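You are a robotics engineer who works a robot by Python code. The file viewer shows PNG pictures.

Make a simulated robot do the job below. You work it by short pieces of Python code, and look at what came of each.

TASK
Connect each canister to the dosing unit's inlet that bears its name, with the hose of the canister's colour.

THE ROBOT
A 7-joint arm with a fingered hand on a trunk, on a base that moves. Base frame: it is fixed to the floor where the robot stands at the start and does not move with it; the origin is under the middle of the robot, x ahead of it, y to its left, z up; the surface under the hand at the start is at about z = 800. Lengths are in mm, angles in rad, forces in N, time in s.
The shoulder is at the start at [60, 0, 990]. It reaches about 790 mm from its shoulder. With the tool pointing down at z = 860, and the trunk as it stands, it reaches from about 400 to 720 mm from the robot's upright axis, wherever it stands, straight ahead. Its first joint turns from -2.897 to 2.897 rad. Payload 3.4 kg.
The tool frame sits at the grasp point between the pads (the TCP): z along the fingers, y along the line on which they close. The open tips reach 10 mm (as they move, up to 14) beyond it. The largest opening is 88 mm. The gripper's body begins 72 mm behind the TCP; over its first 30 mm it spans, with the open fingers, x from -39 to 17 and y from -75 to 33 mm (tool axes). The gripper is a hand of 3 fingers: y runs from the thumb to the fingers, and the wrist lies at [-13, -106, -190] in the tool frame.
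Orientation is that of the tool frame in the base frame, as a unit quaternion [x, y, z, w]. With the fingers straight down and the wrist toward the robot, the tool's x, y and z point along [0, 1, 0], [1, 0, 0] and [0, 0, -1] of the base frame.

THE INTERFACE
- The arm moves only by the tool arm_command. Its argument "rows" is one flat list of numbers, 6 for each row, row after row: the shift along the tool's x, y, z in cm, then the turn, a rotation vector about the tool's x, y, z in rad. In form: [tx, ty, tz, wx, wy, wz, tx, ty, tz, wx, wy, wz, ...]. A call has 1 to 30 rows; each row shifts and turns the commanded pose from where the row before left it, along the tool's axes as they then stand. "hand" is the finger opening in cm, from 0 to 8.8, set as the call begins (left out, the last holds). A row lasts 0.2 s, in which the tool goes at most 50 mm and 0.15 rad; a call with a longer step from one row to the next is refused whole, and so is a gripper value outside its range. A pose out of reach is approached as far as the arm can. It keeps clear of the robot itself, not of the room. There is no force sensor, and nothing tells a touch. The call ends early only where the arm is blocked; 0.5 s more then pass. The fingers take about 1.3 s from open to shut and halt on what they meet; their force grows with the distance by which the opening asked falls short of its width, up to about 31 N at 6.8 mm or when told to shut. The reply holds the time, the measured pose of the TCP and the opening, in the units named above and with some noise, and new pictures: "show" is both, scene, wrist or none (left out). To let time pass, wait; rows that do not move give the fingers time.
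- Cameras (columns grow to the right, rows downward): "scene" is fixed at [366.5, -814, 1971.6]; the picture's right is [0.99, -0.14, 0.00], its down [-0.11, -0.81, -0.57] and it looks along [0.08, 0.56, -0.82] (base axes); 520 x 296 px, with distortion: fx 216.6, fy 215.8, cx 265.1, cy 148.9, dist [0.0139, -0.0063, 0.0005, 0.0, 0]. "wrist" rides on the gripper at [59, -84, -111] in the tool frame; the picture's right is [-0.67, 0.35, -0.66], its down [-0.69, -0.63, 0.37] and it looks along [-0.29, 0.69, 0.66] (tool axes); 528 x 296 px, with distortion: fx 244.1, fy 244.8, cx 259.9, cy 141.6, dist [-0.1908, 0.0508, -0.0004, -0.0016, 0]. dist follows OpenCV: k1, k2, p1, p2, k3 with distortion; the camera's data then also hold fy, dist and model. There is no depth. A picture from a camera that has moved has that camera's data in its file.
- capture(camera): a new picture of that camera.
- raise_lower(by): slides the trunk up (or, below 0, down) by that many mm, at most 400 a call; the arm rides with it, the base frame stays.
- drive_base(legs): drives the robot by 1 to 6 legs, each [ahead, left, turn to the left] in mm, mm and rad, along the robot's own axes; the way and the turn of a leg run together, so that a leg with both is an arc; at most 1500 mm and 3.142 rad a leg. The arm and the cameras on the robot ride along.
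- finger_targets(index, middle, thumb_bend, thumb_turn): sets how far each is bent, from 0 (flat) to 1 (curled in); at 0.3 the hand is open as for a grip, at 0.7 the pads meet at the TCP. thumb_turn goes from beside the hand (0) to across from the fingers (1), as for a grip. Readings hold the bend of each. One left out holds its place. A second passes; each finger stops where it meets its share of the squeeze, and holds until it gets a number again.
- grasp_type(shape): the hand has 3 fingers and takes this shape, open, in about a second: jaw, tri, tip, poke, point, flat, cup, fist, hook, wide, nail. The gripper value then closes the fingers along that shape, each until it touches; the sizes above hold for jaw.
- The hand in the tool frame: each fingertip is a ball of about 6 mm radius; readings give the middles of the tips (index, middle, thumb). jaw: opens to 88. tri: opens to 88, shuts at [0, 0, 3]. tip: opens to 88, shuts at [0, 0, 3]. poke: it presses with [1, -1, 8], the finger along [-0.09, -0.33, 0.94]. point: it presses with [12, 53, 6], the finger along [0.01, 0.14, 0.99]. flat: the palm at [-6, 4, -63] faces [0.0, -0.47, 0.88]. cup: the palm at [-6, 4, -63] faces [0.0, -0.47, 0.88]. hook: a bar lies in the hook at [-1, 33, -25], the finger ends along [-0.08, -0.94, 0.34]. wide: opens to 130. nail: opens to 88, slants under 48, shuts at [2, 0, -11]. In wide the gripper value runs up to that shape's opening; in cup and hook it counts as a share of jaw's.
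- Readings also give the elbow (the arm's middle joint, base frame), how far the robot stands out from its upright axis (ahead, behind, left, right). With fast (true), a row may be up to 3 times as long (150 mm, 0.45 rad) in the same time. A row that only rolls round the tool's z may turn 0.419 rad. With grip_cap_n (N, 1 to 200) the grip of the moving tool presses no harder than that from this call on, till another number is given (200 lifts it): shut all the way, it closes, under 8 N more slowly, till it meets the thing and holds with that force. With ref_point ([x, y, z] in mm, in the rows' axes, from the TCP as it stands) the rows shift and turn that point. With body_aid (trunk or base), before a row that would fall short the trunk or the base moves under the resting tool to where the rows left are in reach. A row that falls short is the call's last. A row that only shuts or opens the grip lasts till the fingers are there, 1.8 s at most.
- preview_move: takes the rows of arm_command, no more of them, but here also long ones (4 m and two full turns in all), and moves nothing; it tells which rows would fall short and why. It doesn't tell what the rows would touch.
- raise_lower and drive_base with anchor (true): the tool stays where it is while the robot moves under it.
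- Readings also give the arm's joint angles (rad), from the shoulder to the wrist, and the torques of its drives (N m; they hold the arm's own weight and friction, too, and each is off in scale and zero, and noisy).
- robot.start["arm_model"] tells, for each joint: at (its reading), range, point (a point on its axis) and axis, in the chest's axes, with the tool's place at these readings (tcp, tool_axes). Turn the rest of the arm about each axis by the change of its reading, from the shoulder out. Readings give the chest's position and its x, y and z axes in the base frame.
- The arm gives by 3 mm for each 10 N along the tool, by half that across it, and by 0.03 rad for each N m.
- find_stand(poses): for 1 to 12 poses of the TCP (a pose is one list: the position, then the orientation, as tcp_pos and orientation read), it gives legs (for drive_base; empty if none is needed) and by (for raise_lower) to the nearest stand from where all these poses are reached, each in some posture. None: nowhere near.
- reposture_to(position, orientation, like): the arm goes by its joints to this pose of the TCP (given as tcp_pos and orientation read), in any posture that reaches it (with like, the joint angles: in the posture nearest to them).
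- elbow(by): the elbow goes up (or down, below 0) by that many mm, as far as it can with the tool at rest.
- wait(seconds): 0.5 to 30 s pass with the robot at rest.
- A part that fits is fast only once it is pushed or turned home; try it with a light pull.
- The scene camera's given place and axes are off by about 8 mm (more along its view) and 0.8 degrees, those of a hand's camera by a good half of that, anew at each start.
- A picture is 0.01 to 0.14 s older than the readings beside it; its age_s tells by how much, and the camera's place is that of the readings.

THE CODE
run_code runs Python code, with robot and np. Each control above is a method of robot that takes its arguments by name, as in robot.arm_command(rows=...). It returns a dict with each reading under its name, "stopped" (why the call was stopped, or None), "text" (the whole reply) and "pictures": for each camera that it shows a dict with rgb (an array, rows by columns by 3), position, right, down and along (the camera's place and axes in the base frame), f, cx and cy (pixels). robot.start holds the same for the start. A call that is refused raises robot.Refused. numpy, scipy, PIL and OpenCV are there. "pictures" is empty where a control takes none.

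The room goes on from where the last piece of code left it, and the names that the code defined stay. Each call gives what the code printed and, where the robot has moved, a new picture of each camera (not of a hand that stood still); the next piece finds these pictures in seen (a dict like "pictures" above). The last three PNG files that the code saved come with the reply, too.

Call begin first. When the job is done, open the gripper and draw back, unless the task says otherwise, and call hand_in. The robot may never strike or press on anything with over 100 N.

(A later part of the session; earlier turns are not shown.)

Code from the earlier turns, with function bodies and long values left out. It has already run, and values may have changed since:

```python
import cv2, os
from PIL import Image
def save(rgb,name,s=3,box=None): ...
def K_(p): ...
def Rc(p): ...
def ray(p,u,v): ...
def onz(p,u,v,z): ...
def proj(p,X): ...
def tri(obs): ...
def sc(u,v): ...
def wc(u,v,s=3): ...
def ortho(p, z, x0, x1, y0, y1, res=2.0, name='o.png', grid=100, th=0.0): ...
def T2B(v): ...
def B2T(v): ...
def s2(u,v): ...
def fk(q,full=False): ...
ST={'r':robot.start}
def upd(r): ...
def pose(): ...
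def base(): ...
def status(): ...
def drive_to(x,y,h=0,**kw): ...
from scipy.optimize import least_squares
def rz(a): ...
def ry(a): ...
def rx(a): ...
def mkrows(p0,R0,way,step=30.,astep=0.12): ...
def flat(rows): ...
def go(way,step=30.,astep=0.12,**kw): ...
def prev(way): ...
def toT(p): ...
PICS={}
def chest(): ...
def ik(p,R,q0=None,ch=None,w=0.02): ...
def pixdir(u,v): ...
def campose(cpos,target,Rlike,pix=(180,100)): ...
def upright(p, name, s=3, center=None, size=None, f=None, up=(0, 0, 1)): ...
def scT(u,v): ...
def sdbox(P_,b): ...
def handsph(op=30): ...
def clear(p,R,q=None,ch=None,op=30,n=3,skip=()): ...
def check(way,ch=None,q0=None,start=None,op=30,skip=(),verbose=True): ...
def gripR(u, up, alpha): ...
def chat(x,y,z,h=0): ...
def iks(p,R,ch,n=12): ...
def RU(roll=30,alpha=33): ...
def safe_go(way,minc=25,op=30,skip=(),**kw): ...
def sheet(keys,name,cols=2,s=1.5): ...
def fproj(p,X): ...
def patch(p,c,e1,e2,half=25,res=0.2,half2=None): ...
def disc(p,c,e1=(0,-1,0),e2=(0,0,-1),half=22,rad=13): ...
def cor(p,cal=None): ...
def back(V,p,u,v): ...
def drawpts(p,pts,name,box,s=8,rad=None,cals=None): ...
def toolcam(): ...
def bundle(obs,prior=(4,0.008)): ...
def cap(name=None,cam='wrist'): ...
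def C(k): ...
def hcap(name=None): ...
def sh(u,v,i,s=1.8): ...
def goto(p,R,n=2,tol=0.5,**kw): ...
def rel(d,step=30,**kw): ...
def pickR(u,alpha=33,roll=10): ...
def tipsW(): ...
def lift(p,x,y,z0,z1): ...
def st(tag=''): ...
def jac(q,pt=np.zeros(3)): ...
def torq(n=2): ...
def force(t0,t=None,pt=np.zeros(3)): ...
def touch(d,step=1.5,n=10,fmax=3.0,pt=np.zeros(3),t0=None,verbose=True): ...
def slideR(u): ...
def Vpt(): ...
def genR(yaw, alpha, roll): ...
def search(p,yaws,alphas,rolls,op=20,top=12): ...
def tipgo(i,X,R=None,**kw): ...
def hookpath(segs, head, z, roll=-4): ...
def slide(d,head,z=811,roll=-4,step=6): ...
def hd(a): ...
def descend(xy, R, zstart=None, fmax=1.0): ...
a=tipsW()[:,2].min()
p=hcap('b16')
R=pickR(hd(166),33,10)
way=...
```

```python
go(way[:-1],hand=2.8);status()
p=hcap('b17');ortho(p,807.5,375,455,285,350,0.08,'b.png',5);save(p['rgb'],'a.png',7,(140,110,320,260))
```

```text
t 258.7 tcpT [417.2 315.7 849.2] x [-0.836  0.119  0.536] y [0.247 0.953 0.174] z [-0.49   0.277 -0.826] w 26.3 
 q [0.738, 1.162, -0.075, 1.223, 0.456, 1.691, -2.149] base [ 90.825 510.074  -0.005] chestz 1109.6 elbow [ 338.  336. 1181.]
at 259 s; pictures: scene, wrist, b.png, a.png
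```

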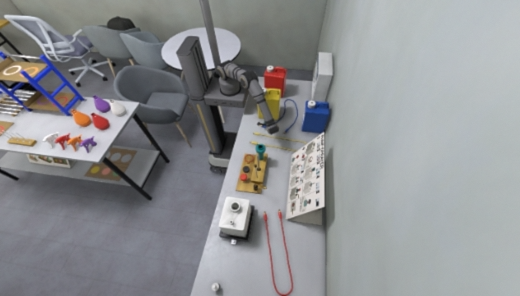

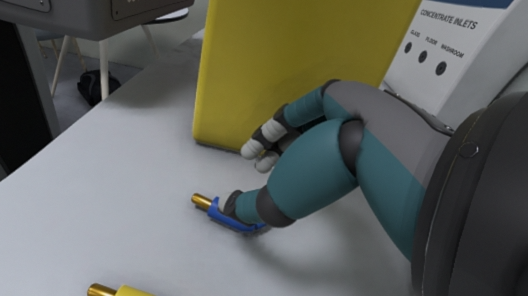

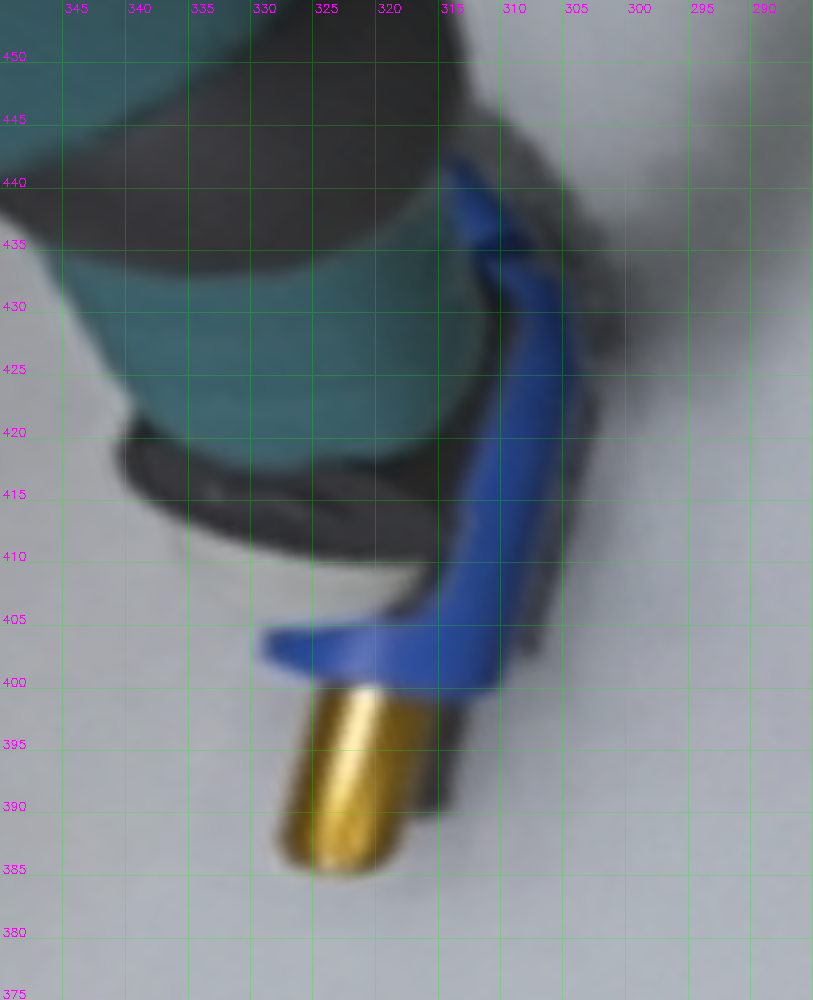

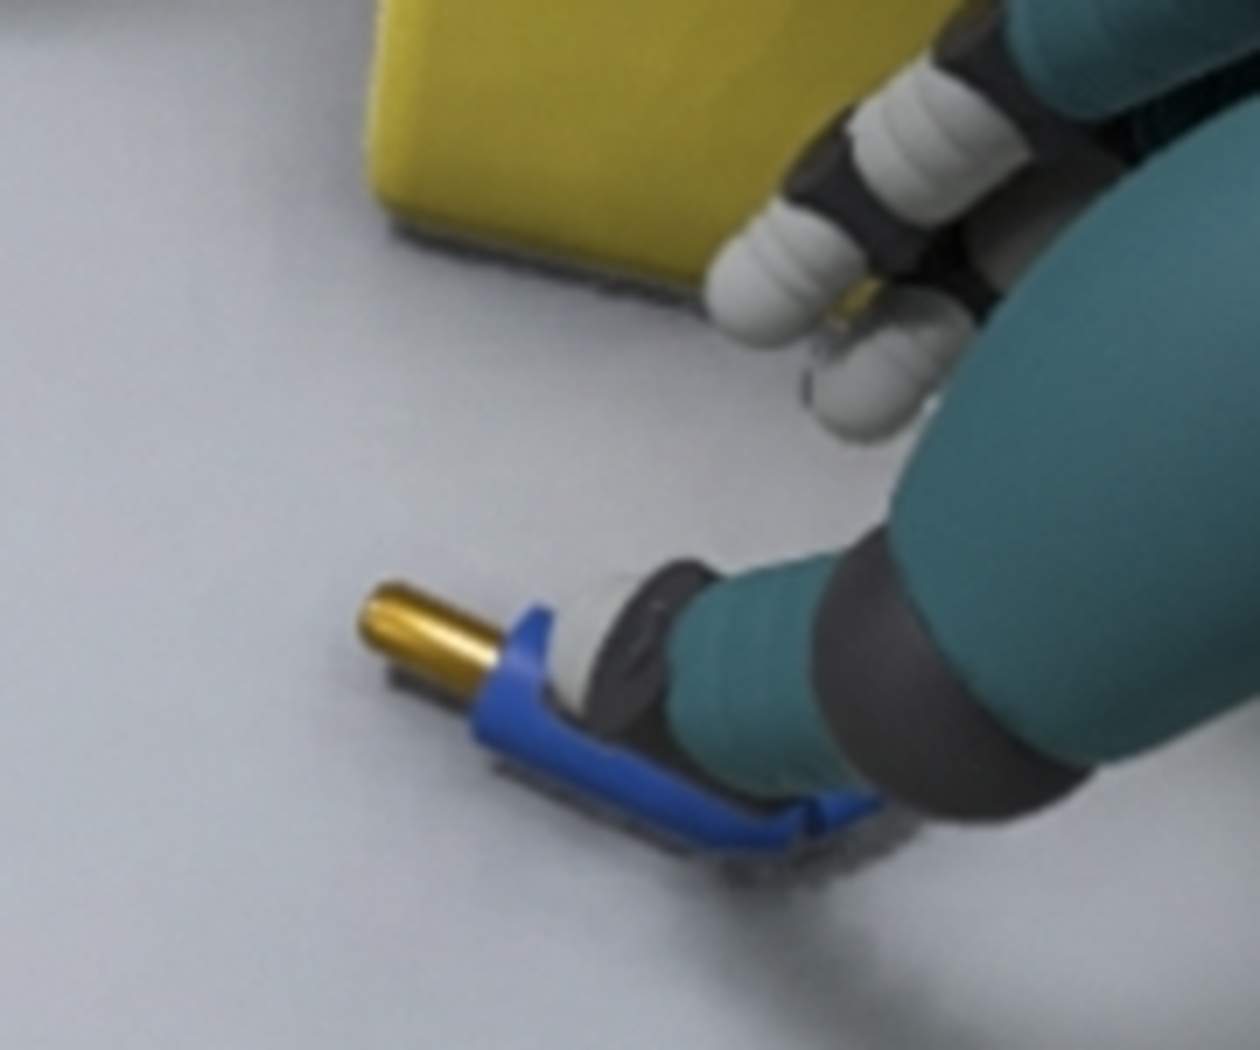

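```python
R=pickR(hd(167),33,10);Rref=R
xy=np.array([401,319.7])-hd(167)[:2]*17.5
t0=descend(xy,R);rel([0,0,0.5]);print(force(t0));cap('b18')
r=upd(robot.arm_command(rows=[0]*24,hand=0,grip_cap_n=15));print(r['width'],r['fingertips'],force(t0),pose()[0]);cap('b19')
rel([0,0,15],step=4);print(ST['r']['width'],ST['r']['fingertips'],force(t0));cap('b20')
def crops(keys,name='a.png',box=(175,125,295,225),s=6,cols=3):
    ims=[np.array(Image.fromarray(PICS[k]['rgb']).crop(box).resize(((box[2]-box[0])*s,(box[3]-box[1])*s),Image.BICUBIC)) for k in keys]
    cols=min(cols,len(ims))
    while len(ims)%cols: ims.append(ims[0]*0)
    Image.fromarray(np.vstack([np.hstack(ims[i:i+cols]) for i in range(0,len(ims),cols)])).save(name)
crops(['b18','b19','b20'],s=5)
```

```text
0 [418.5 314.5 813.9] F [ 0.  -0.5  1.6] w 28.7 tipz [816.8 810.3 808.6]
[-0.175 -0.302 -0.348]
6.1 [[4.0, 6.7, 3.1], [-9.7, 9.8, 4.4], [-0.1, -11.5, 3.0]] [-0.195 -0.178  1.833] [417.597 313.64  814.5  ]
5.6 [[5.7, 5.9, 2.9], [-8.4, 10.4, 3.6], [-0.7, -13.1, 2.9]] [-0.309 -0.316 -0.916]
at 273 s; pictures: scene, wrist, a.png
```

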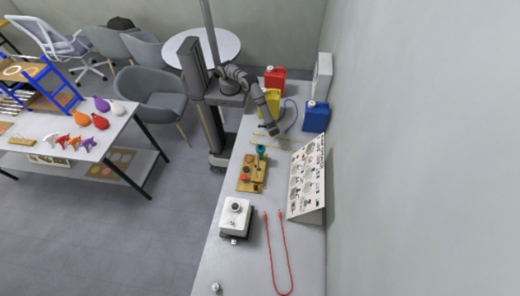

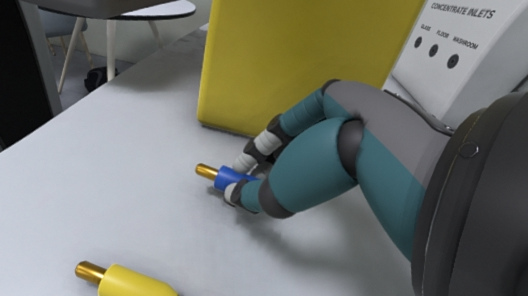

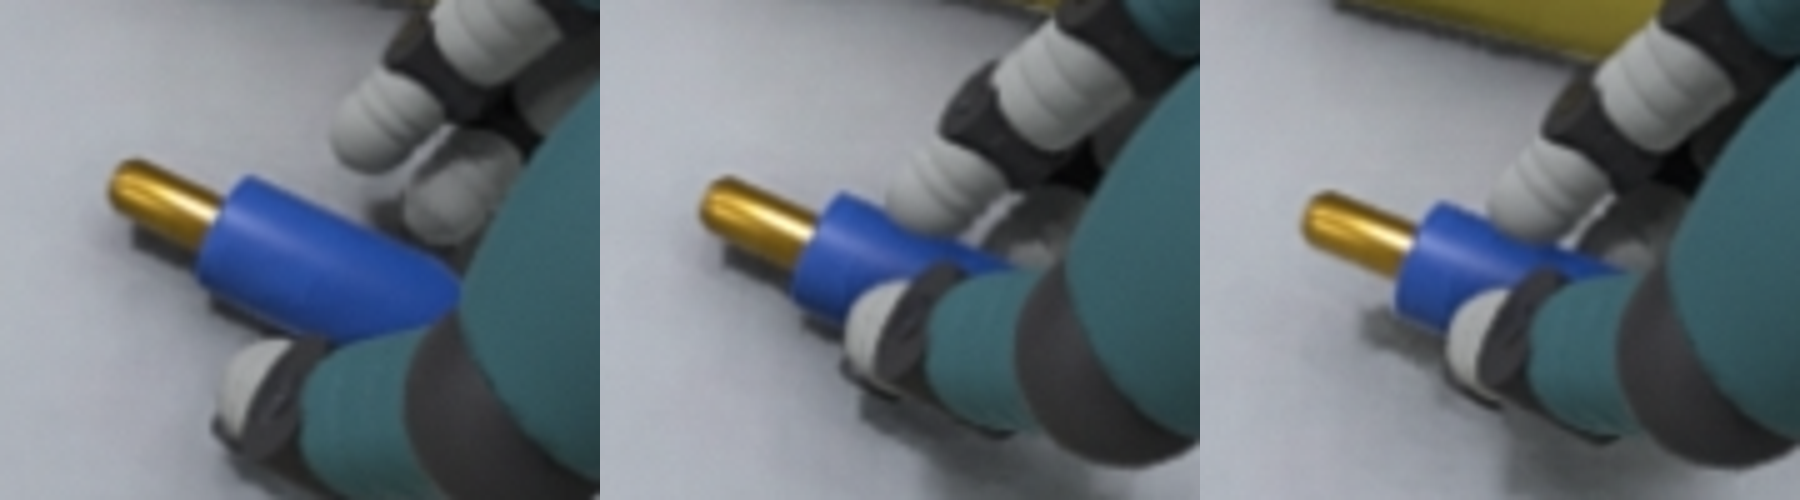

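```python
for i in range(3):
    upd(robot.wait(seconds=3));print(ST['r']['width'],ST['r']['fingertips']);cap('cr%d'%i)
crops(['cr0','cr1','cr2'],s=5)
```

```text
0.0 [[6.8, -0.4, 3.3], [-8.7, 0.9, 1.6], [-1.5, -2.3, 1.4]]
0.0 [[5.3, -3.4, 2.0], [-9.6, 2.6, 4.6], [-2.9, 0.2, 1.6]]
0.0 [[3.6, -1.8, 1.9], [-10.3, 4.3, 3.7], [-3.6, 0.9, 1.1]]
at 284 s; pictures: scene, wrist, a.png
```

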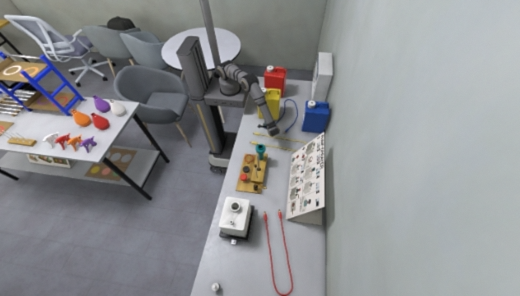

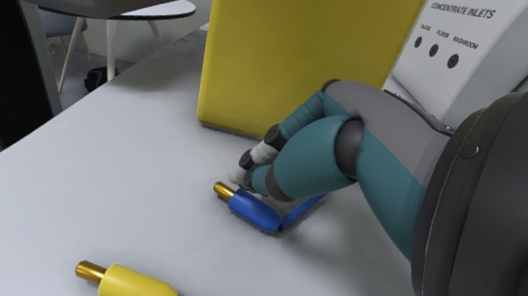

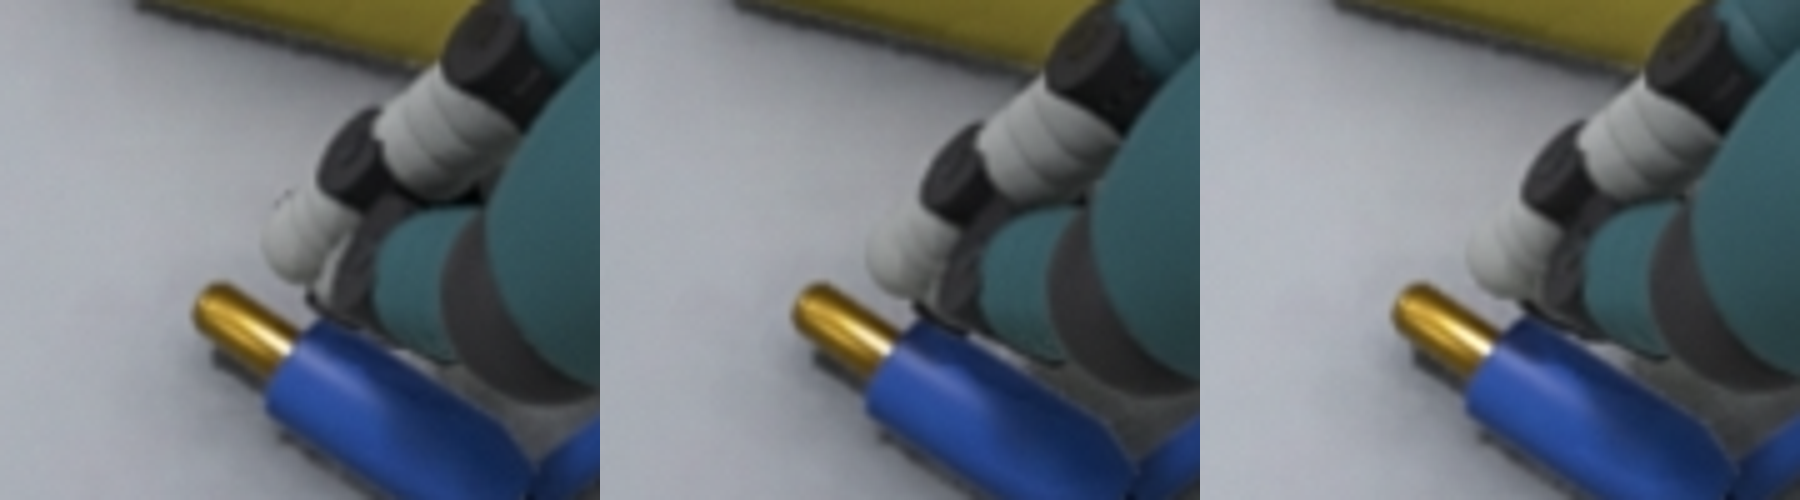

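```python
upd(robot.arm_command(rows=[0]*6,hand=2.8,grip_cap_n=6));rel([0,0,30],step=15)
def ft(**k):
    r=upd(robot.finger_targets(**k));print(k,'->',r['bend'],r['fingertips'],r['width']);return r
ft(index=0.55,middle=0.58,thumb_bend=0.58,thumb_turn=1.0)
ft(thumb_turn=0.92);ft(thumb_turn=0.85);cap('f1')
ft(index=0.61,middle=0.65,thumb_bend=0.64);cap('f2')
ft(index=0.63,middle=0.67,thumb_bend=0.66)
ft(thumb_turn=0.93)
ft(thumb_turn=1.0)
ft(index=0.8,middle=0.8,thumb_bend=0.4);cap('f3')
ft(index=0.4,middle=0.4,thumb_bend=0.8);cap('f4')
r=upd(robot.grasp_type(shape='nail'));print(r['fingertips'],r['bend'])
for o in(3.0,1.5):
    r=upd(robot.arm_command(rows=[0]*12,hand=o));print(o,r['width'],r['fingertips'],r['bend']);cap('n%d'%(o*10))
crops(['f1','f2','f3','f4','n30','n15'],box=(190,100,330,230),s=4)
```

```text
{'index': 0.55, 'middle': 0.58, 'thumb_bend': 0.58, 'thumb_turn': 1.0} -> [0.55, 0.57, 0.57, 1.0] [[4.1, 22.9, 4.2], [-8.9, 20.2, 2.9], [0.4, -20.9, 2.4]] 28.5
{'thumb_turn': 0.92} -> [0.55, 0.57, 0.59, 0.96] [[4.1, 22.9, 4.2], [-8.9, 20.2, 2.9], [7.2, -22.0, 2.3]] 29.4
{'thumb_turn': 0.85} -> [0.55, 0.57, 0.59, 0.93] [[4.1, 22.9, 4.2], [-8.9, 20.2, 2.9], [11.7, -22.0, 3.1]] 30.2
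{'index': 0.61, 'middle': 0.65, 'thumb_bend': 0.64} -> [0.61, 0.63, 0.64, 0.92] [[4.4, 16.5, 4.0], [-9.1, 13.6, 4.1], [12.8, -14.8, 2.9]] 16.6
{'index': 0.63, 'middle': 0.67, 'thumb_bend': 0.66} -> [0.63, 0.67, 0.66, 0.92] [[5.8, 13.8, 3.9], [-8.4, 9.4, 2.8], [13.6, -13.4, 3.4]] 13.4
{'thumb_turn': 0.93} -> [0.63, 0.67, 0.65, 0.97] [[5.8, 13.8, 3.9], [-8.4, 9.4, 2.8], [8.6, -11.3, 3.3]] 11.0
{'thumb_turn': 1.0} -> [0.63, 0.67, 0.66, 1.0] [[5.8, 13.8, 3.9], [-8.4, 9.4, 2.8], [0.0, -11.4, 3.3]] 10.0
{'index': 0.8, 'middle': 0.8, 'thumb_bend': 0.4} -> [0.74, 0.76, 0.5, 0.99] [[5.2, -1.8, -1.8], [-8.9, -5.1, -6.8], [0.1, -34.3, 2.7]] 18.1
{'index': 0.4, 'middle': 0.4, 'thumb_bend': 0.8} -> [0.65, 0.7, 0.62, 1.0] [[3.8, 11.9, 2.5], [-9.1, 7.4, 0.9], [0.3, -9.9, -0.4]] 8.0
[[0.3, 47.1, 3.6], [-8.2, -3.2, -36.9], [0.1, -47.5, 2.3]] [0.32, 0.91, 0.35, 0.98]
3.0 30.3 [[0.7, 21.1, -10.5], [-8.1, -2.5, -39.0], [1.1, -20.6, -12.2]] [0.66, 0.93, 0.48, 1.0]
1.5 15.2 [[1.7, 12.5, -10.3], [-8.2, -2.9, -40.1], [2.2, -14.2, -11.4]] [0.72, 0.93, 0.5, 1.0]
at 302 s; pictures: scene, wrist, a.png
```

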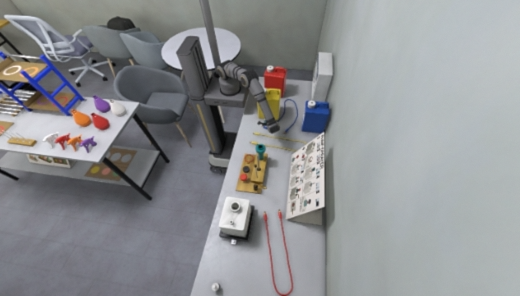

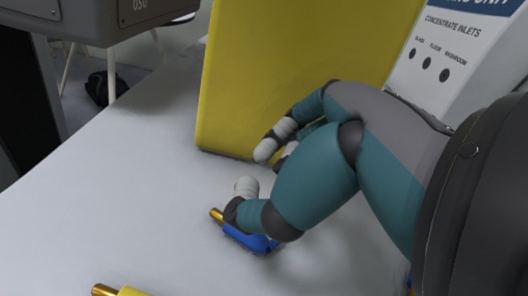

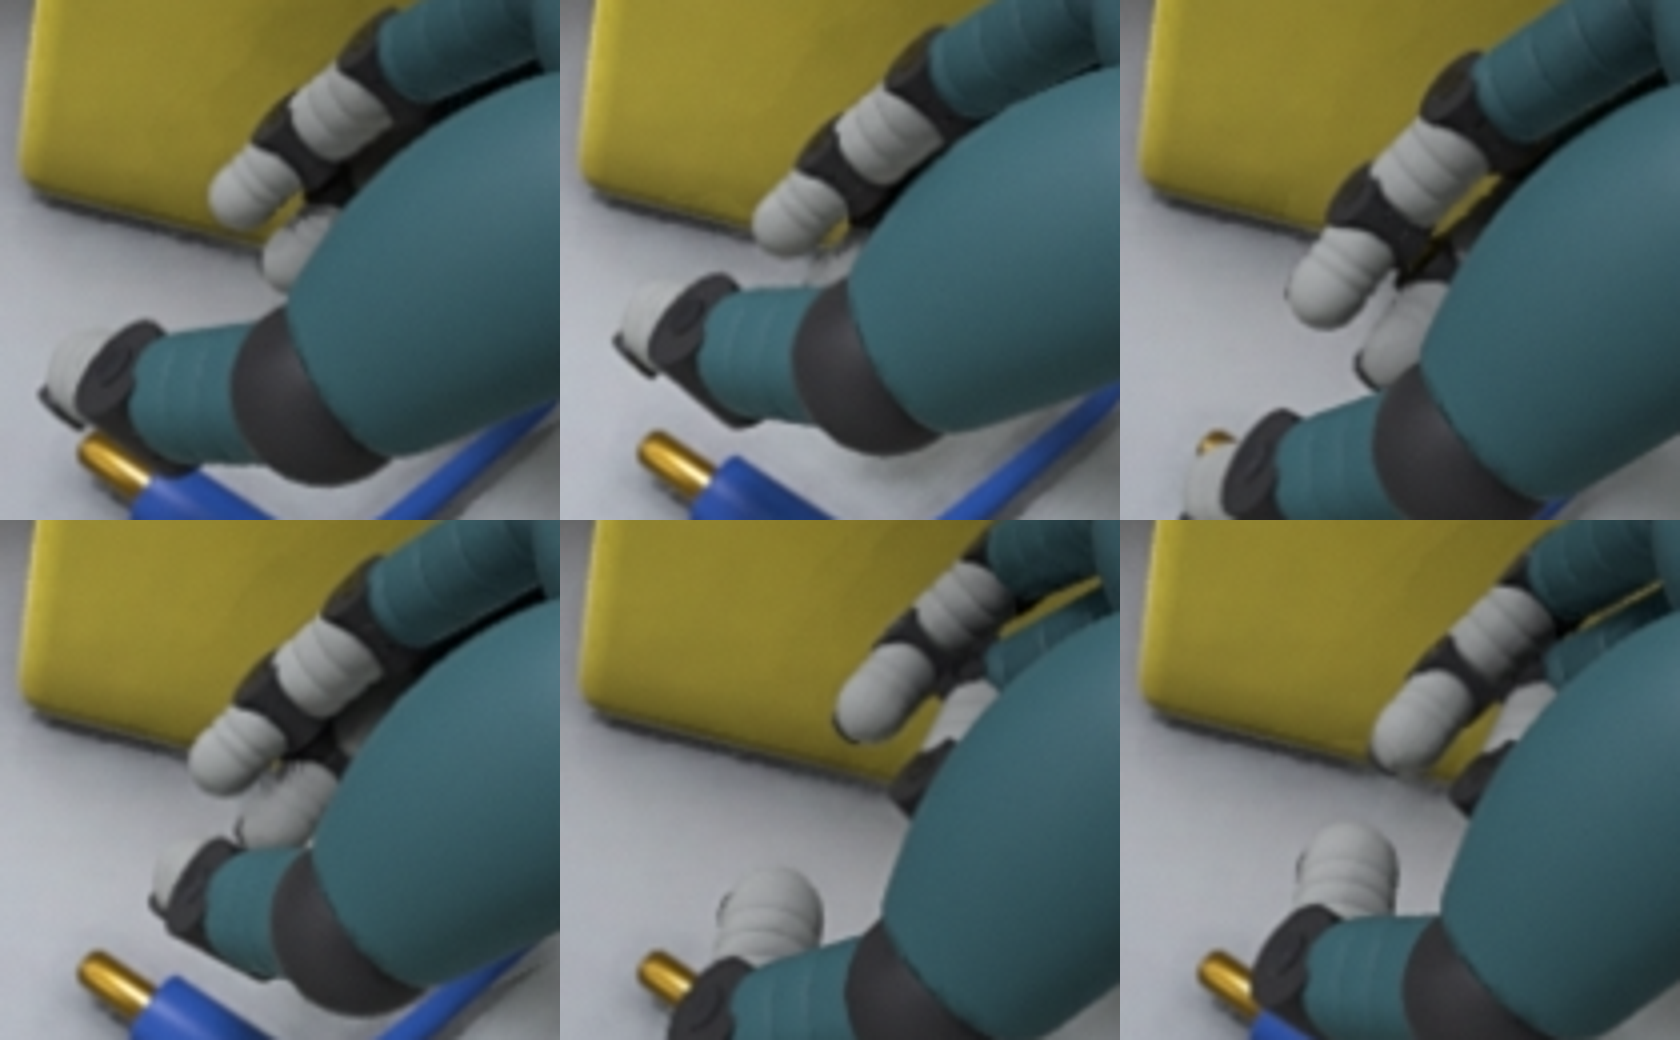

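```python
r=upd(robot.grasp_type(shape='jaw'))
ft(index=0.53,middle=0.57,thumb_bend=0.56,thumb_turn=0.95)
def plugR(u,up,alpha=18,beta=14):
    # tool pose holding a plug along u, hand on side 'up'
    R=gripR(u,up,alpha);return R@rz(-beta)
def uTool(alpha=18,beta=14): return plugR([1,0,0],[0,0,1],alpha,beta).T@[1,0,0]
print(uTool())
R=plugR(hd(165),[0,0,1]);go([([420,300,870],R)])
p=hcap('b21');ortho(p,807.5,365,465,270,350,0.1,'b.png',5);save(p['rgb'],'a.png',7,(140,110,320,260))
```

```text
{'index': 0.53, 'middle': 0.57, 'thumb_bend': 0.56, 'thumb_turn': 0.95} -> [0.39, 0.46, 0.39, 0.96] [[5.7, 38.7, 5.5], [-9.9, 31.4, 4.6], [4.7, -32.4, 3.9]] 55.1
[0.923 0.23  0.309]
at 307 s; pictures: scene, wrist, b.png, a.png
```

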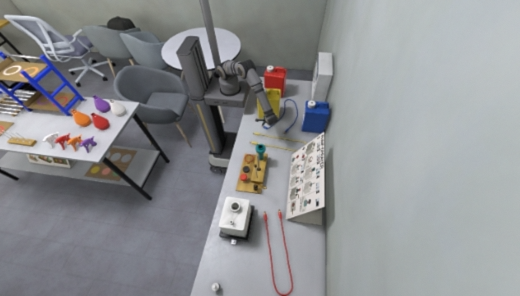

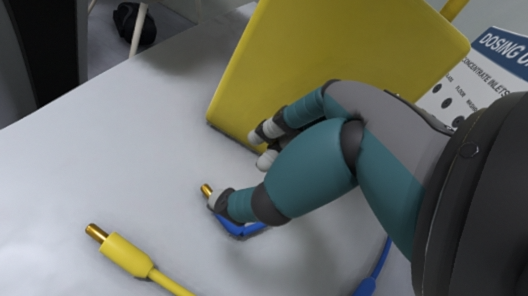

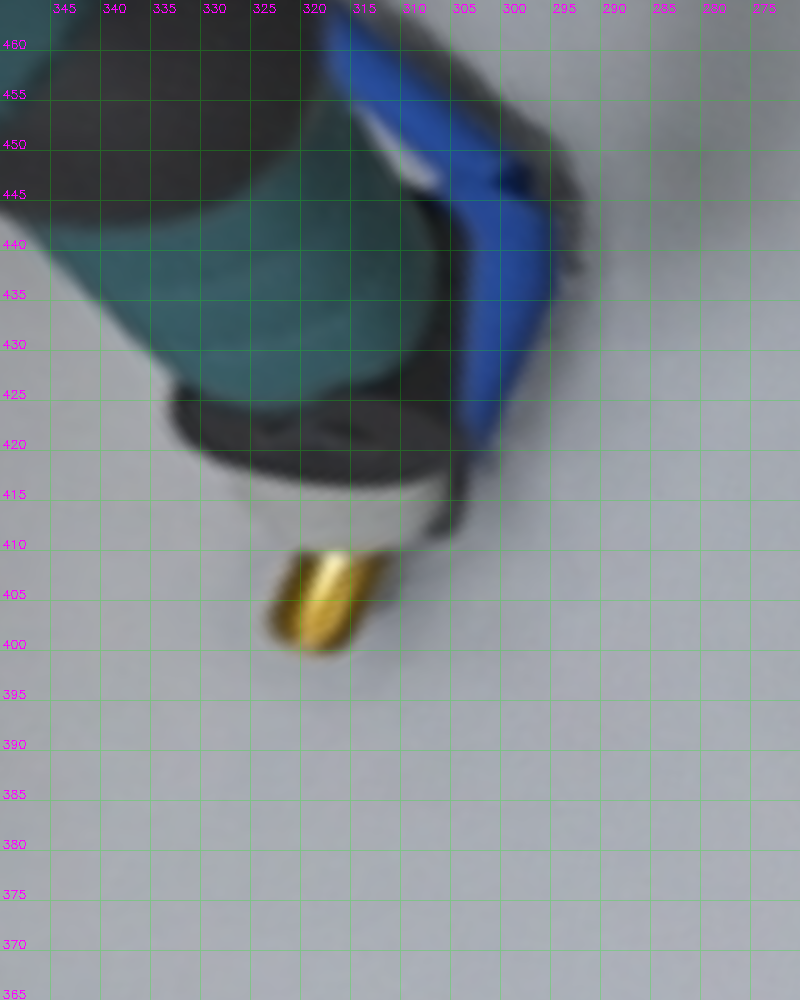

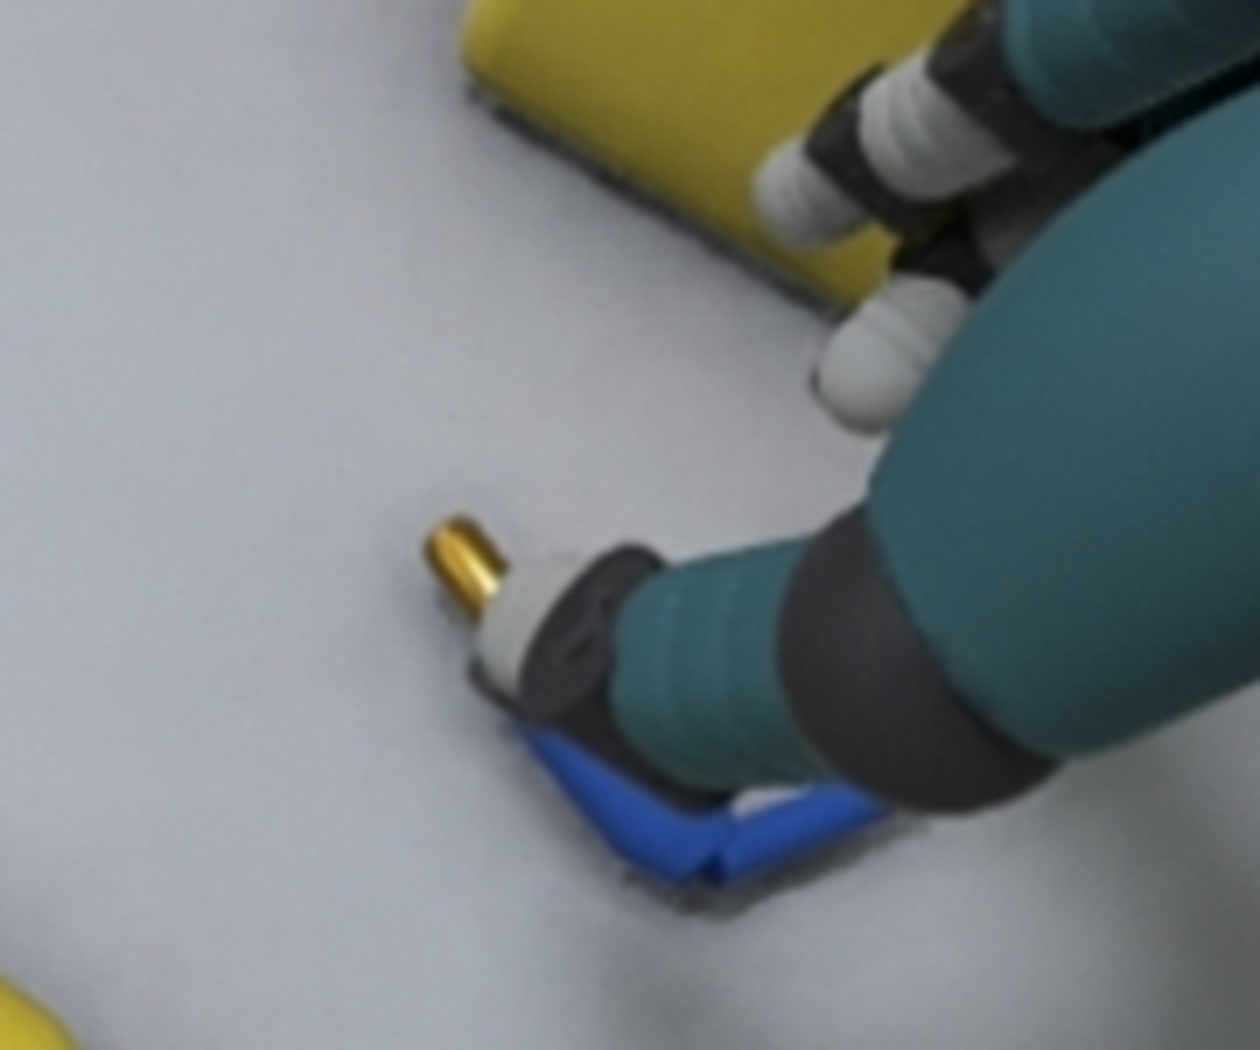

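```python
print(ST['r']['bend'],ST['r']['fingertips'])
ft(index=0.55,middle=0.58,thumb_bend=0.57,thumb_turn=0.95)
R=plugR(hd(157),[0,0,1]);Rref=R
xy=np.array([415,313.5])-hd(157)[:2]*18.5
t0=descend(xy,R,fmax=0.8);cap('b22')
def tipsP(u,c):
    # fingertips in plug axes: along, sideways, height
    u=np.array(u,float);n=np.cross([0,0,1.],u);T=tipsW()-np.r_[c[:2],0];return np.c_[T@u,-T@n,T[:,2]].round(1)
print(tipsP(hd(157),np.array([415,313.5])))
crops(['b22'],s=7)
```

```text
[0.39, 0.56, 0.53, 0.97] [[5.7, 36.6, 6.5], [-8.7, 21.8, 3.6], [6.2, -22.8, 2.8]]
{'index': 0.55, 'middle': 0.58, 'thumb_bend': 0.57, 'thumb_turn': 0.95} -> [0.36, 0.57, 0.53, 0.97] [[5.7, 40.7, 4.6], [-8.8, 21.5, 2.8], [6.2, -22.8, 2.8]] 47.7
0 [433.1 304.2 814.1] F [ 0.   0.2 -0.2] w 48.9 tipz [814.8 810.5 811.5]
1 [432.2 306.4 812.8] F [0.4 0.4 0.8] w 48.9 tipz [813.5 808.1 810.2]
2 [432.6 305.7 811.1] F [1.2 0.9 2.1] w 50.1 tipz [811.8 807.1 807.9]
[[ -2.7  37.7 811.8]
 [-21.1  19.7 807.1]
 [-18.8 -24.3 807.9]]
at 317 s; pictures: scene, wrist, a.png
```

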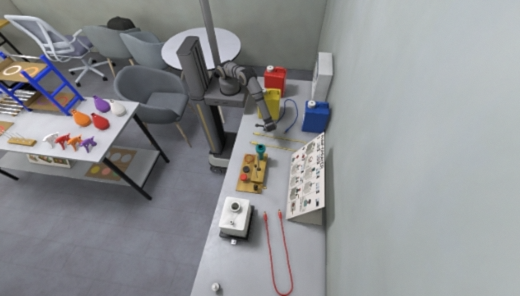

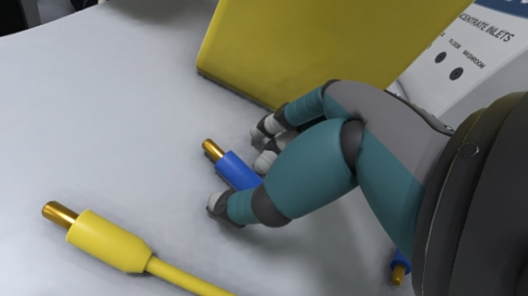

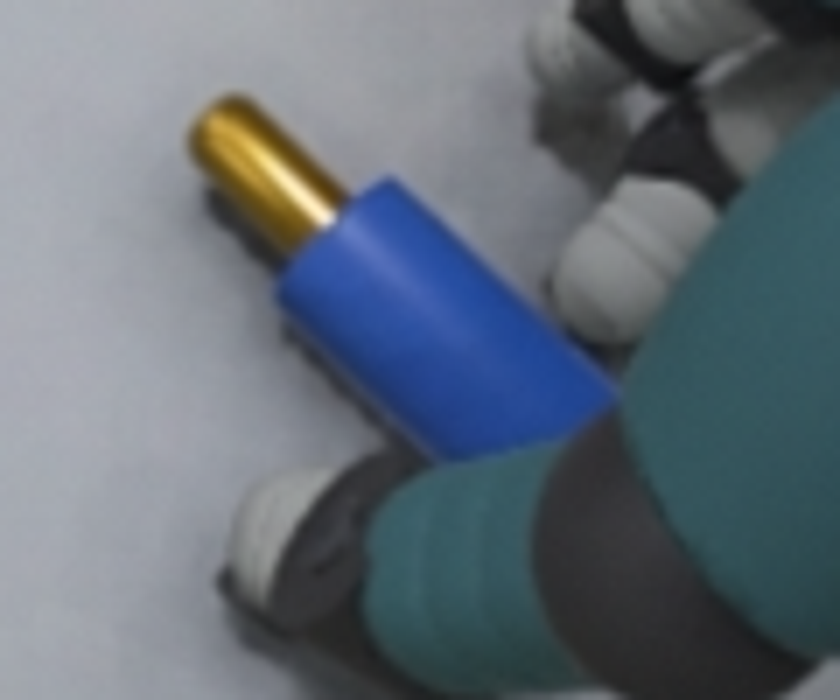

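```python
rel([0,0,22],step=10,grip_cap_n=200)
ft(index=0.55,middle=0.58,thumb_bend=0.57,thumb_turn=0.95)
ft(index=0.55,middle=0.58,thumb_bend=0.57,thumb_turn=0.95)
upd(robot.arm_command(rows=[0]*6,grip_cap_n=6))
ft(index=0.58,middle=0.61,thumb_bend=0.60)
ft(index=0.61,middle=0.64,thumb_bend=0.63)
ft(index=0.64,middle=0.67,thumb_bend=0.66)
upd(robot.wait(seconds=1));print(ST['r']['bend'],ST['r']['fingertips'])
ft(index=0.55,middle=0.58,thumb_bend=0.57)
```

```text
{'index': 0.55, 'middle': 0.58, 'thumb_bend': 0.57, 'thumb_turn': 0.95} -> [0.55, 0.57, 0.56, 0.97] [[5.0, 22.0, 2.9], [-8.8, 19.5, 3.3], [6.5, -23.4, 2.8]] 30.5
{'index': 0.55, 'middle': 0.58, 'thumb_bend': 0.57, 'thumb_turn': 0.95} -> [0.55, 0.57, 0.56, 0.97] [[5.0, 22.0, 2.9], [-8.8, 19.5, 3.3], [6.5, -23.4, 2.8]] 30.5
{'index': 0.58, 'middle': 0.61, 'thumb_bend': 0.6} -> [0.57, 0.61, 0.6, 0.97] [[4.7, 19.9, 3.2], [-9.0, 15.9, 3.3], [5.7, -17.7, 2.7]] 23.7
{'index': 0.61, 'middle': 0.64, 'thumb_bend': 0.63} -> [0.61, 0.64, 0.63, 0.97] [[5.2, 16.6, 2.7], [-8.6, 13.4, 3.2], [6.3, -16.2, 3.0]] 17.2
{'index': 0.64, 'middle': 0.67, 'thumb_bend': 0.66} -> [0.65, 0.67, 0.66, 0.98] [[4.4, 12.2, 3.2], [-9.3, 10.1, 3.2], [4.6, -12.5, 3.5]] 9.2
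[0.65, 0.67, 0.66, 0.98] [[4.4, 12.2, 3.2], [-9.3, 10.1, 3.2], [4.6, -12.5, 3.5]]
{'index': 0.55, 'middle': 0.58, 'thumb_bend': 0.57} -> [0.56, 0.6, 0.57, 0.97] [[4.2, 20.7, 3.5], [-9.4, 15.5, 3.0], [5.9, -22.7, 2.4]] 28.6
at 326 s; pictures: scene, wrist
```

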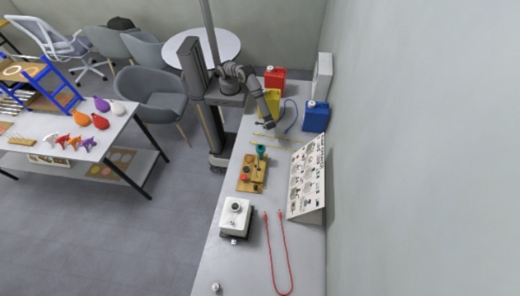

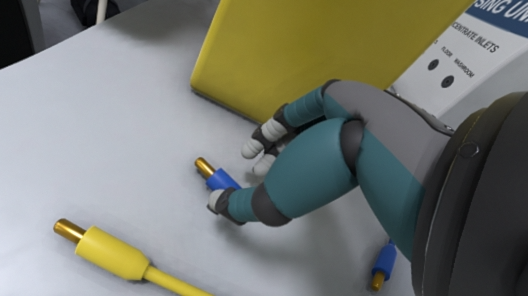

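```python
upd(robot.arm_command(rows=[0]*6,grip_cap_n=200))
ft(index=0.55,middle=0.58,thumb_bend=0.58,thumb_turn=0.95)
sh0=np.array([415,313.5]);xy=sh0-hd(157)[:2]*17.5
t0=descend(xy,R,fmax=0.8);print(tipsP(hd(157),sh0))
upd(robot.arm_command(rows=[0]*6,grip_cap_n=8))
ft(index=0.60,middle=0.63,thumb_bend=0.63);print(tipsP(hd(157),sh0))
ft(index=0.645,middle=0.68,thumb_bend=0.685);print(tipsP(hd(157),sh0),force(t0));cap('g0')
rel([0,0,12],step=4);cap('g1');print(ST['r']['width'],ST['r']['fingertips'])
for i in range(4):
    upd(robot.wait(seconds=4));print(ST['r']['clock'],ST['r']['width'],ST['r']['fingertips']);cap('g%d'%(i+2))
crops(['g%d'%i for i in range(6)],s=5)
```

```text
{'index': 0.55, 'middle': 0.58, 'thumb_bend': 0.58, 'thumb_turn': 0.95} -> [0.55, 0.57, 0.58, 0.97] [[5.3, 22.5, 2.9], [-9.7, 20.4, 2.5], [6.5, -22.2, 3.2]] 29.7
0 [432.3 305.2 814.9] F [ 0.1 -0.   0. ] w 29.7 tipz [815.4 811.2 812.1]
1 [432.7 305.4 813.5] F [-0.   0.2 -0.3] w 29.7 tipz [814.  809.8 810.7]
2 [432.5 305.2 813.2] F [-0.  0.  0.] w 29.7 tipz [813.7 809.5 810.4]
3 [433.2 305.4 810.8] F [ 0.1 -0.   0.8] w 29.7 tipz [811.3 805.9 808. ]
4 [432.2 305.4 810.7] F [ 0.8 -0.1  2.5] w 29.0 tipz [811.3 807.6 808.3]
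[[ -8.3  20.4 811.3]
 [-25.4  19.4 807.6]
 [-17.7 -22.6 808.3]]
{'index': 0.6, 'middle': 0.63, 'thumb_bend': 0.63} -> [0.6, 0.62, 0.64, 0.99] [[4.8, 17.1, 2.8], [-9.2, 15.4, 2.4], [4.0, -14.3, 2.3]] 15.9
[[-10.   14.6 811.2]
 [-23.5  16.4 807.3]
 [-18.3 -15.6 808.8]]
{'index': 0.645, 'middle': 0.68, 'thumb_bend': 0.685} -> [0.59, 0.63, 0.69, 0.98] [[4.8, 16.4, 5.1], [-10.3, 12.9, 3.6], [6.3, -7.1, 3.3]] 9.8
[[ -9.4  13.5 809.4]
 [-24.6  13.9 806.1]
 [-14.2  -9.7 809.6]] [0.005 0.899 4.308]
8.6 [[3.5, 12.5, 3.9], [-10.5, 12.0, 3.6], [6.0, -11.3, 2.2]]
348.2 6.5 [[3.5, 12.5, 3.9], [-10.5, 12.0, 3.6], [5.4, -10.4, 3.4]]
352.2 6.5 [[3.5, 12.5, 3.9], [-10.5, 12.0, 3.6], [5.4, -10.4, 3.4]]
356.2 6.5 [[3.5, 12.5, 3.9], [-10.5, 12.0, 3.6], [5.4, -10.4, 3.4]]
360.2 6.5 [[3.5, 12.5, 3.9], [-10.5, 12.0, 3.6], [5.4, -10.4, 3.4]]
at 360 s; pictures: scene, wrist, a.png
```

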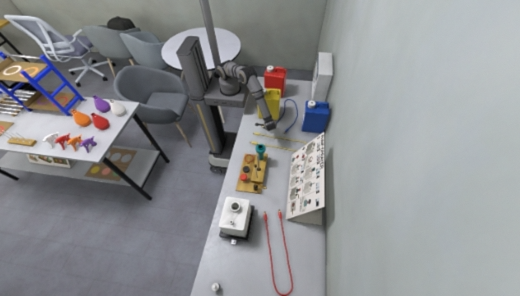

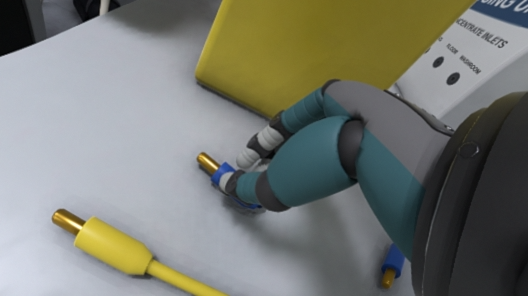

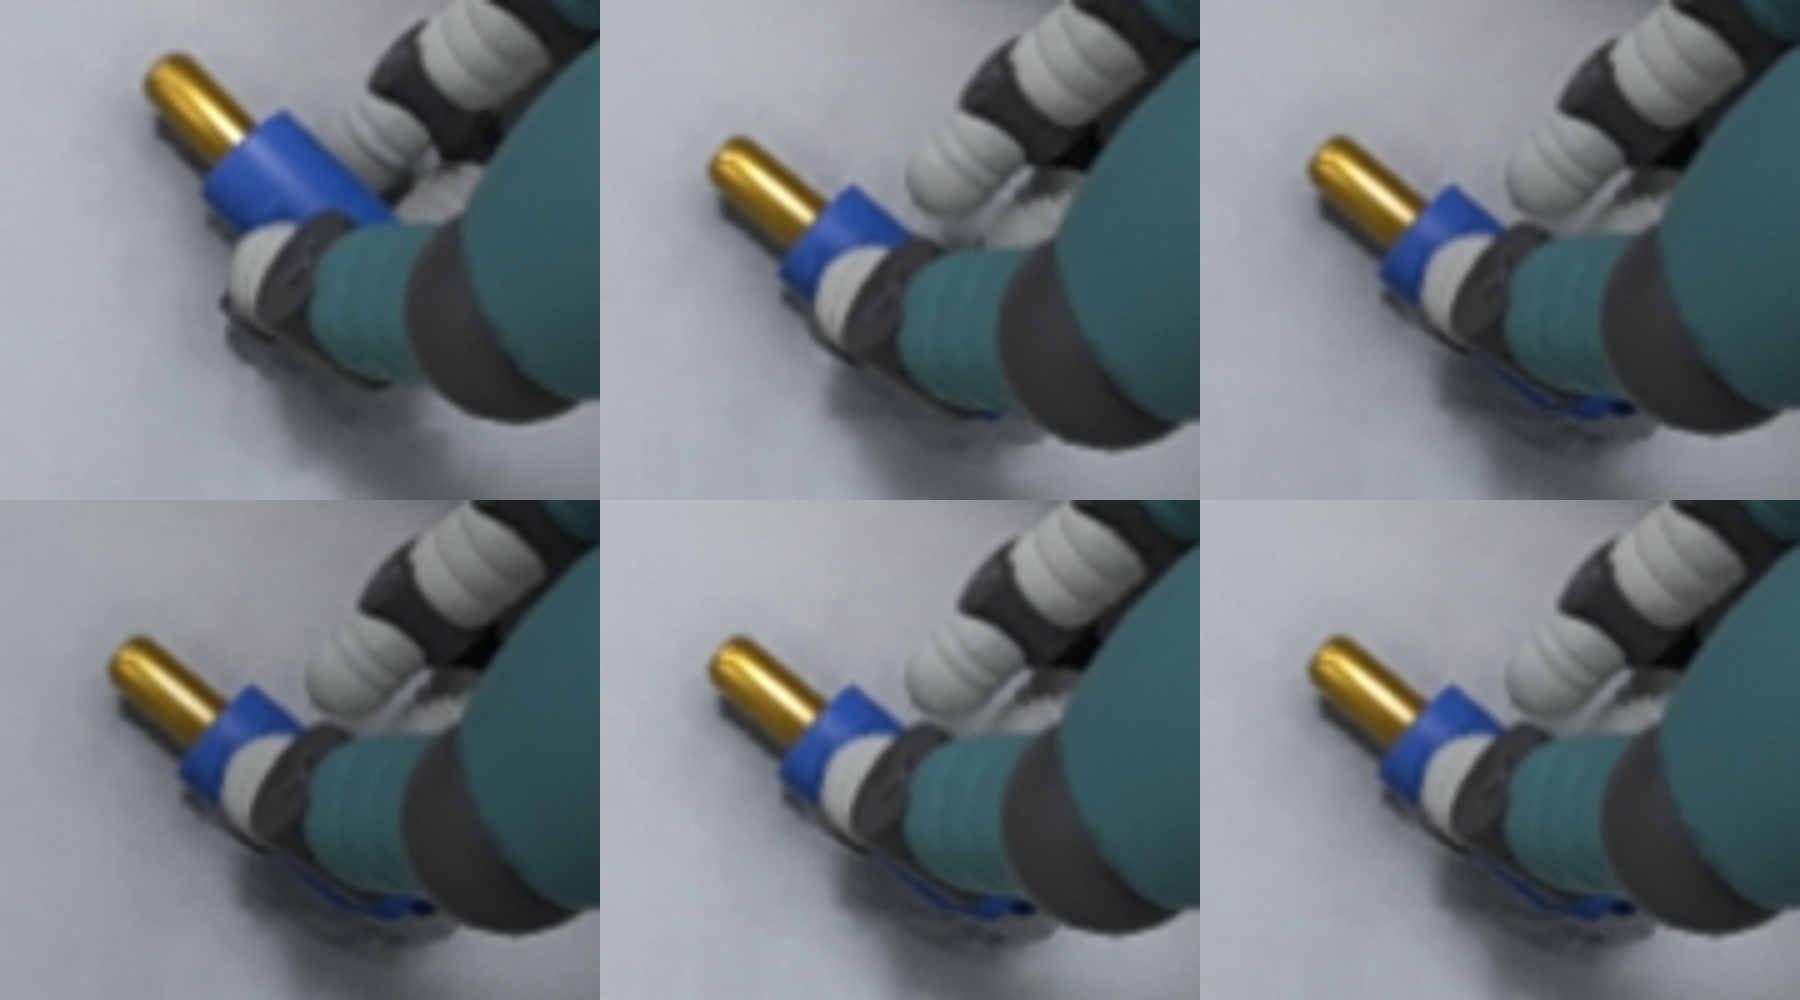

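```python
upd(robot.arm_command(rows=[0]*6,grip_cap_n=200));rel([0,0,8])
ft(index=0.54,middle=0.57,thumb_bend=0.56,thumb_turn=0.96)
rel([0,0,-9]);p=hcap('b23');ortho(p,807,385,465,280,345,0.1,'b.png',5);
```

```text
{'index': 0.54, 'middle': 0.57, 'thumb_bend': 0.56, 'thumb_turn': 0.96} -> [0.53, 0.56, 0.57, 0.98] [[4.4, 24.0, 3.8], [-10.0, 21.6, 3.5], [4.7, -22.1, 2.8]] 31.2
at 363 s; pictures: scene, wrist, b.png
```

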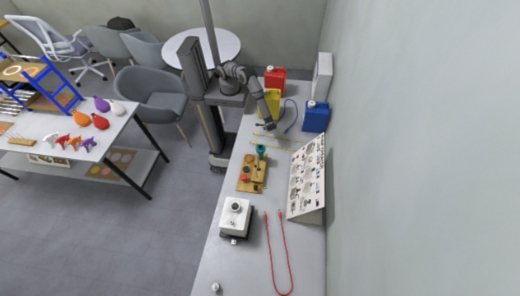

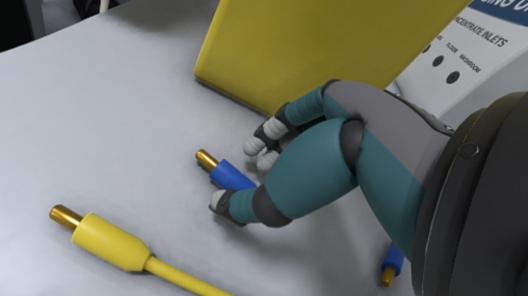

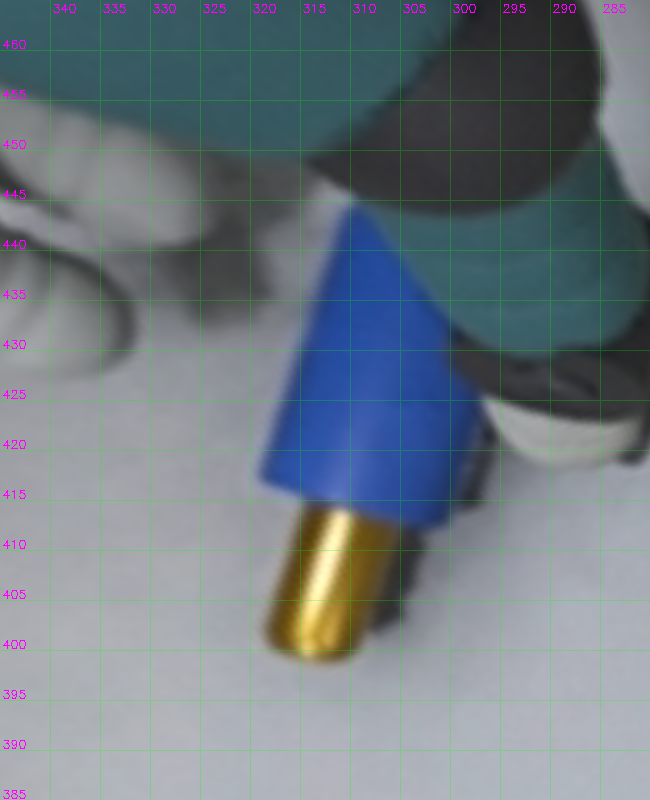

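```python
from scipy.ndimage import map_coordinates
from scipy.spatial import ConvexHull
DIM=dict(rp=3.6,lp=16.,rs=7.2,ch=1.2)
def outline(p,c,u,dim=None,smin=-6.):
    # returns model points as (s, radius key, angle) on the silhouette, by sampling
    d=dim or DIM;u=u/np.linalg.norm(u);v=p['position']-c;e1=v-u*(v@u);e1/=np.linalg.norm(e1);e2=np.cross(u,e1)
    D=np.linalg.norm(v-u*(v@u));P3=[];T3=[]
    def add(s,r,a,t): P3.append(c+u*s+r*(np.cos(a)*e1+np.sin(a)*e2));T3.append(t)
    for sg in(1,-1):
        for s in np.linspace(2.5,d['lp']-2.5,8): add(s,d['rp'],sg*np.arccos(d['rp']/D),u)
        for s in np.linspace(-1.2,smin,6): add(s,d['rs'],sg*np.arccos(d['rs']/D),u)
    def rim(s,r,angs):
        far=(p['position']-(c+u*s))@u>0   # face is seen: the outline is the far half of the rim
        for a in angs:
            a2=a+np.pi if far else a
            add(s,r,a2,-np.sin(a2)*e1+np.cos(a2)*e2)
    rim(d['lp']-d['ch']*0.3,d['rp']-d['ch']*0.3,np.radians([-35,-18,0,18,35]))
    rim(0,d['rs'],np.radians([-62,-52,-42,42,52,62]))
    return np.array(P3),np.array(T3)
def fitplug(p,c,u,prior=None,free=(),iters=(3,2,1.5,1.2),smin=-6.,dim0=None):
    img=p['rgb'].astype(float);c=np.array(c,float);u=np.array(u,float);u/=np.linalg.norm(u);dim=dict(dim0 or DIM)
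    for rg in iters:
        a=np.cross(u,[0.3,0.5,0.8]);a/=np.linalg.norm(a);b=np.cross(u,a)
        X,T=outline(p,c,u,dim,smin);uv=fproj(p,X);t=fproj(p,X+T*.5)-uv;n=np.c_[-t[:,1],t[:,0]];n/=np.linalg.norm(n,axis=1)[:,None]
        ds=np.arange(-rg-.5,rg+.51,.125);pts=uv[:,None]+n[:,None]*ds[None,:,None]
        prof=np.stack([map_coordinates(img[...,k],[pts[...,1],pts[...,0]],order=3,mode='nearest') for k in range(3)],-1)
        g=np.linalg.norm(prof[:,8:]-prof[:,:-8],axis=2);dd=ds[4:-4];k=(g*np.exp(-(dd/(1.5*rg))**2)).argmax(1);k=np.array([max(0,i-3)+g[j,max(0,i-3):i+4].argmax() for j,i in enumerate(k)])
        gm=g[np.arange(len(k)),k];wgt=np.clip(gm/25,0,1)*((k>0)&(k<len(dd)-1));tg=uv+n*dd[k][:,None]
        def un(x): 
            d2=dict(dim)
            for i,f in enumerate(free): d2[f]=dim[f]+x[5+i]
            w=u+a*x[3]+b*x[4];return c+x[:3],w/np.linalg.norm(w),d2
        def f(x):
            c2,u2,d2=un(x);r=((fproj(p,outline(p,c2,u2,d2,smin)[0])-tg)*n).sum(1)*wgt/0.3
            return np.r_[r,prior(c2,u2) if prior else []]
        s=least_squares(f,np.zeros(5+len(free)),loss='soft_l1',x_scale=[1,1,1,.05,.05]+[1]*len(free),diff_step=None)
        c,u,dim=un(s.x)
    return c,u,dim,float(np.sqrt(np.mean(s.fun[:len(tg)]**2))*.3),tg
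def drawplug(p,c,u,box=(175,125,295,225),s=6,extra=(),dim=None,smin=-6.):
    im=np.array(Image.fromarray(p['rgb']).crop(box).resize(((box[2]-box[0])*s,(box[3]-box[1])*s),Image.BICUBIC))
    for q in fproj(p,outline(p,c,u,dim,smin)[0]): cv2.circle(im,tuple(((q+.5-box[:2])*s).round().astype(int)),1,(255,0,0),-1)
    for X in extra: cv2.drawMarker(im,tuple(((fproj(p,X)[0]+.5-box[:2])*s).round().astype(int)),(0,255,0),cv2.MARKER_CROSS,9,1)
    return im
ims=[]
for k,c,h in [('b23',[414.7,310,807],165),('b22',[415,313.5,807],157),('b18',[401,319.7,807],167)]:
    p=C(k);r_=fitplug(p,c,hd(h),prior=lambda c,u:[(c[2]-807)/.1,u[2]/.002],free=('rp','lp','rs'),smin=-12)
    print(k,r_[:4]);ims.append(drawplug(p,r_[0],r_[1],dim=r_[2],s=5,smin=-12))
Image.fromarray(np.hstack(ims)).save('a.png')
```

```text
b23 (array([414.78 , 309.161, 807.   ]), array([-0.949,  0.314, -0.   ]), {'rp': np.float64(3.8985864802447687), 'lp': np.float64(16.078055059147616), 'rs': np.float64(8.007101398146965), 'ch': 1.2}, 0.24675924345951394)
b22 (array([416.534, 312.784, 807.   ]), array([-0.91 ,  0.415, -0.   ]), {'rp': np.float64(3.8997715968573883), 'lp': np.float64(16.24984889073185), 'rs': np.float64(7.937411211599), 'ch': 1.2}, 0.20563846271129751)
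b18 (array([402.723, 319.805, 807.   ]), array([-0.966,  0.26 , -0.   ]), {'rp': np.float64(3.8752197328639992), 'lp': np.float64(16.28223101415425), 'rs': np.float64(8.003136297525772), 'ch': 1.2}, 0.20686424154080377)
at 363 s; pictures: a.png
```

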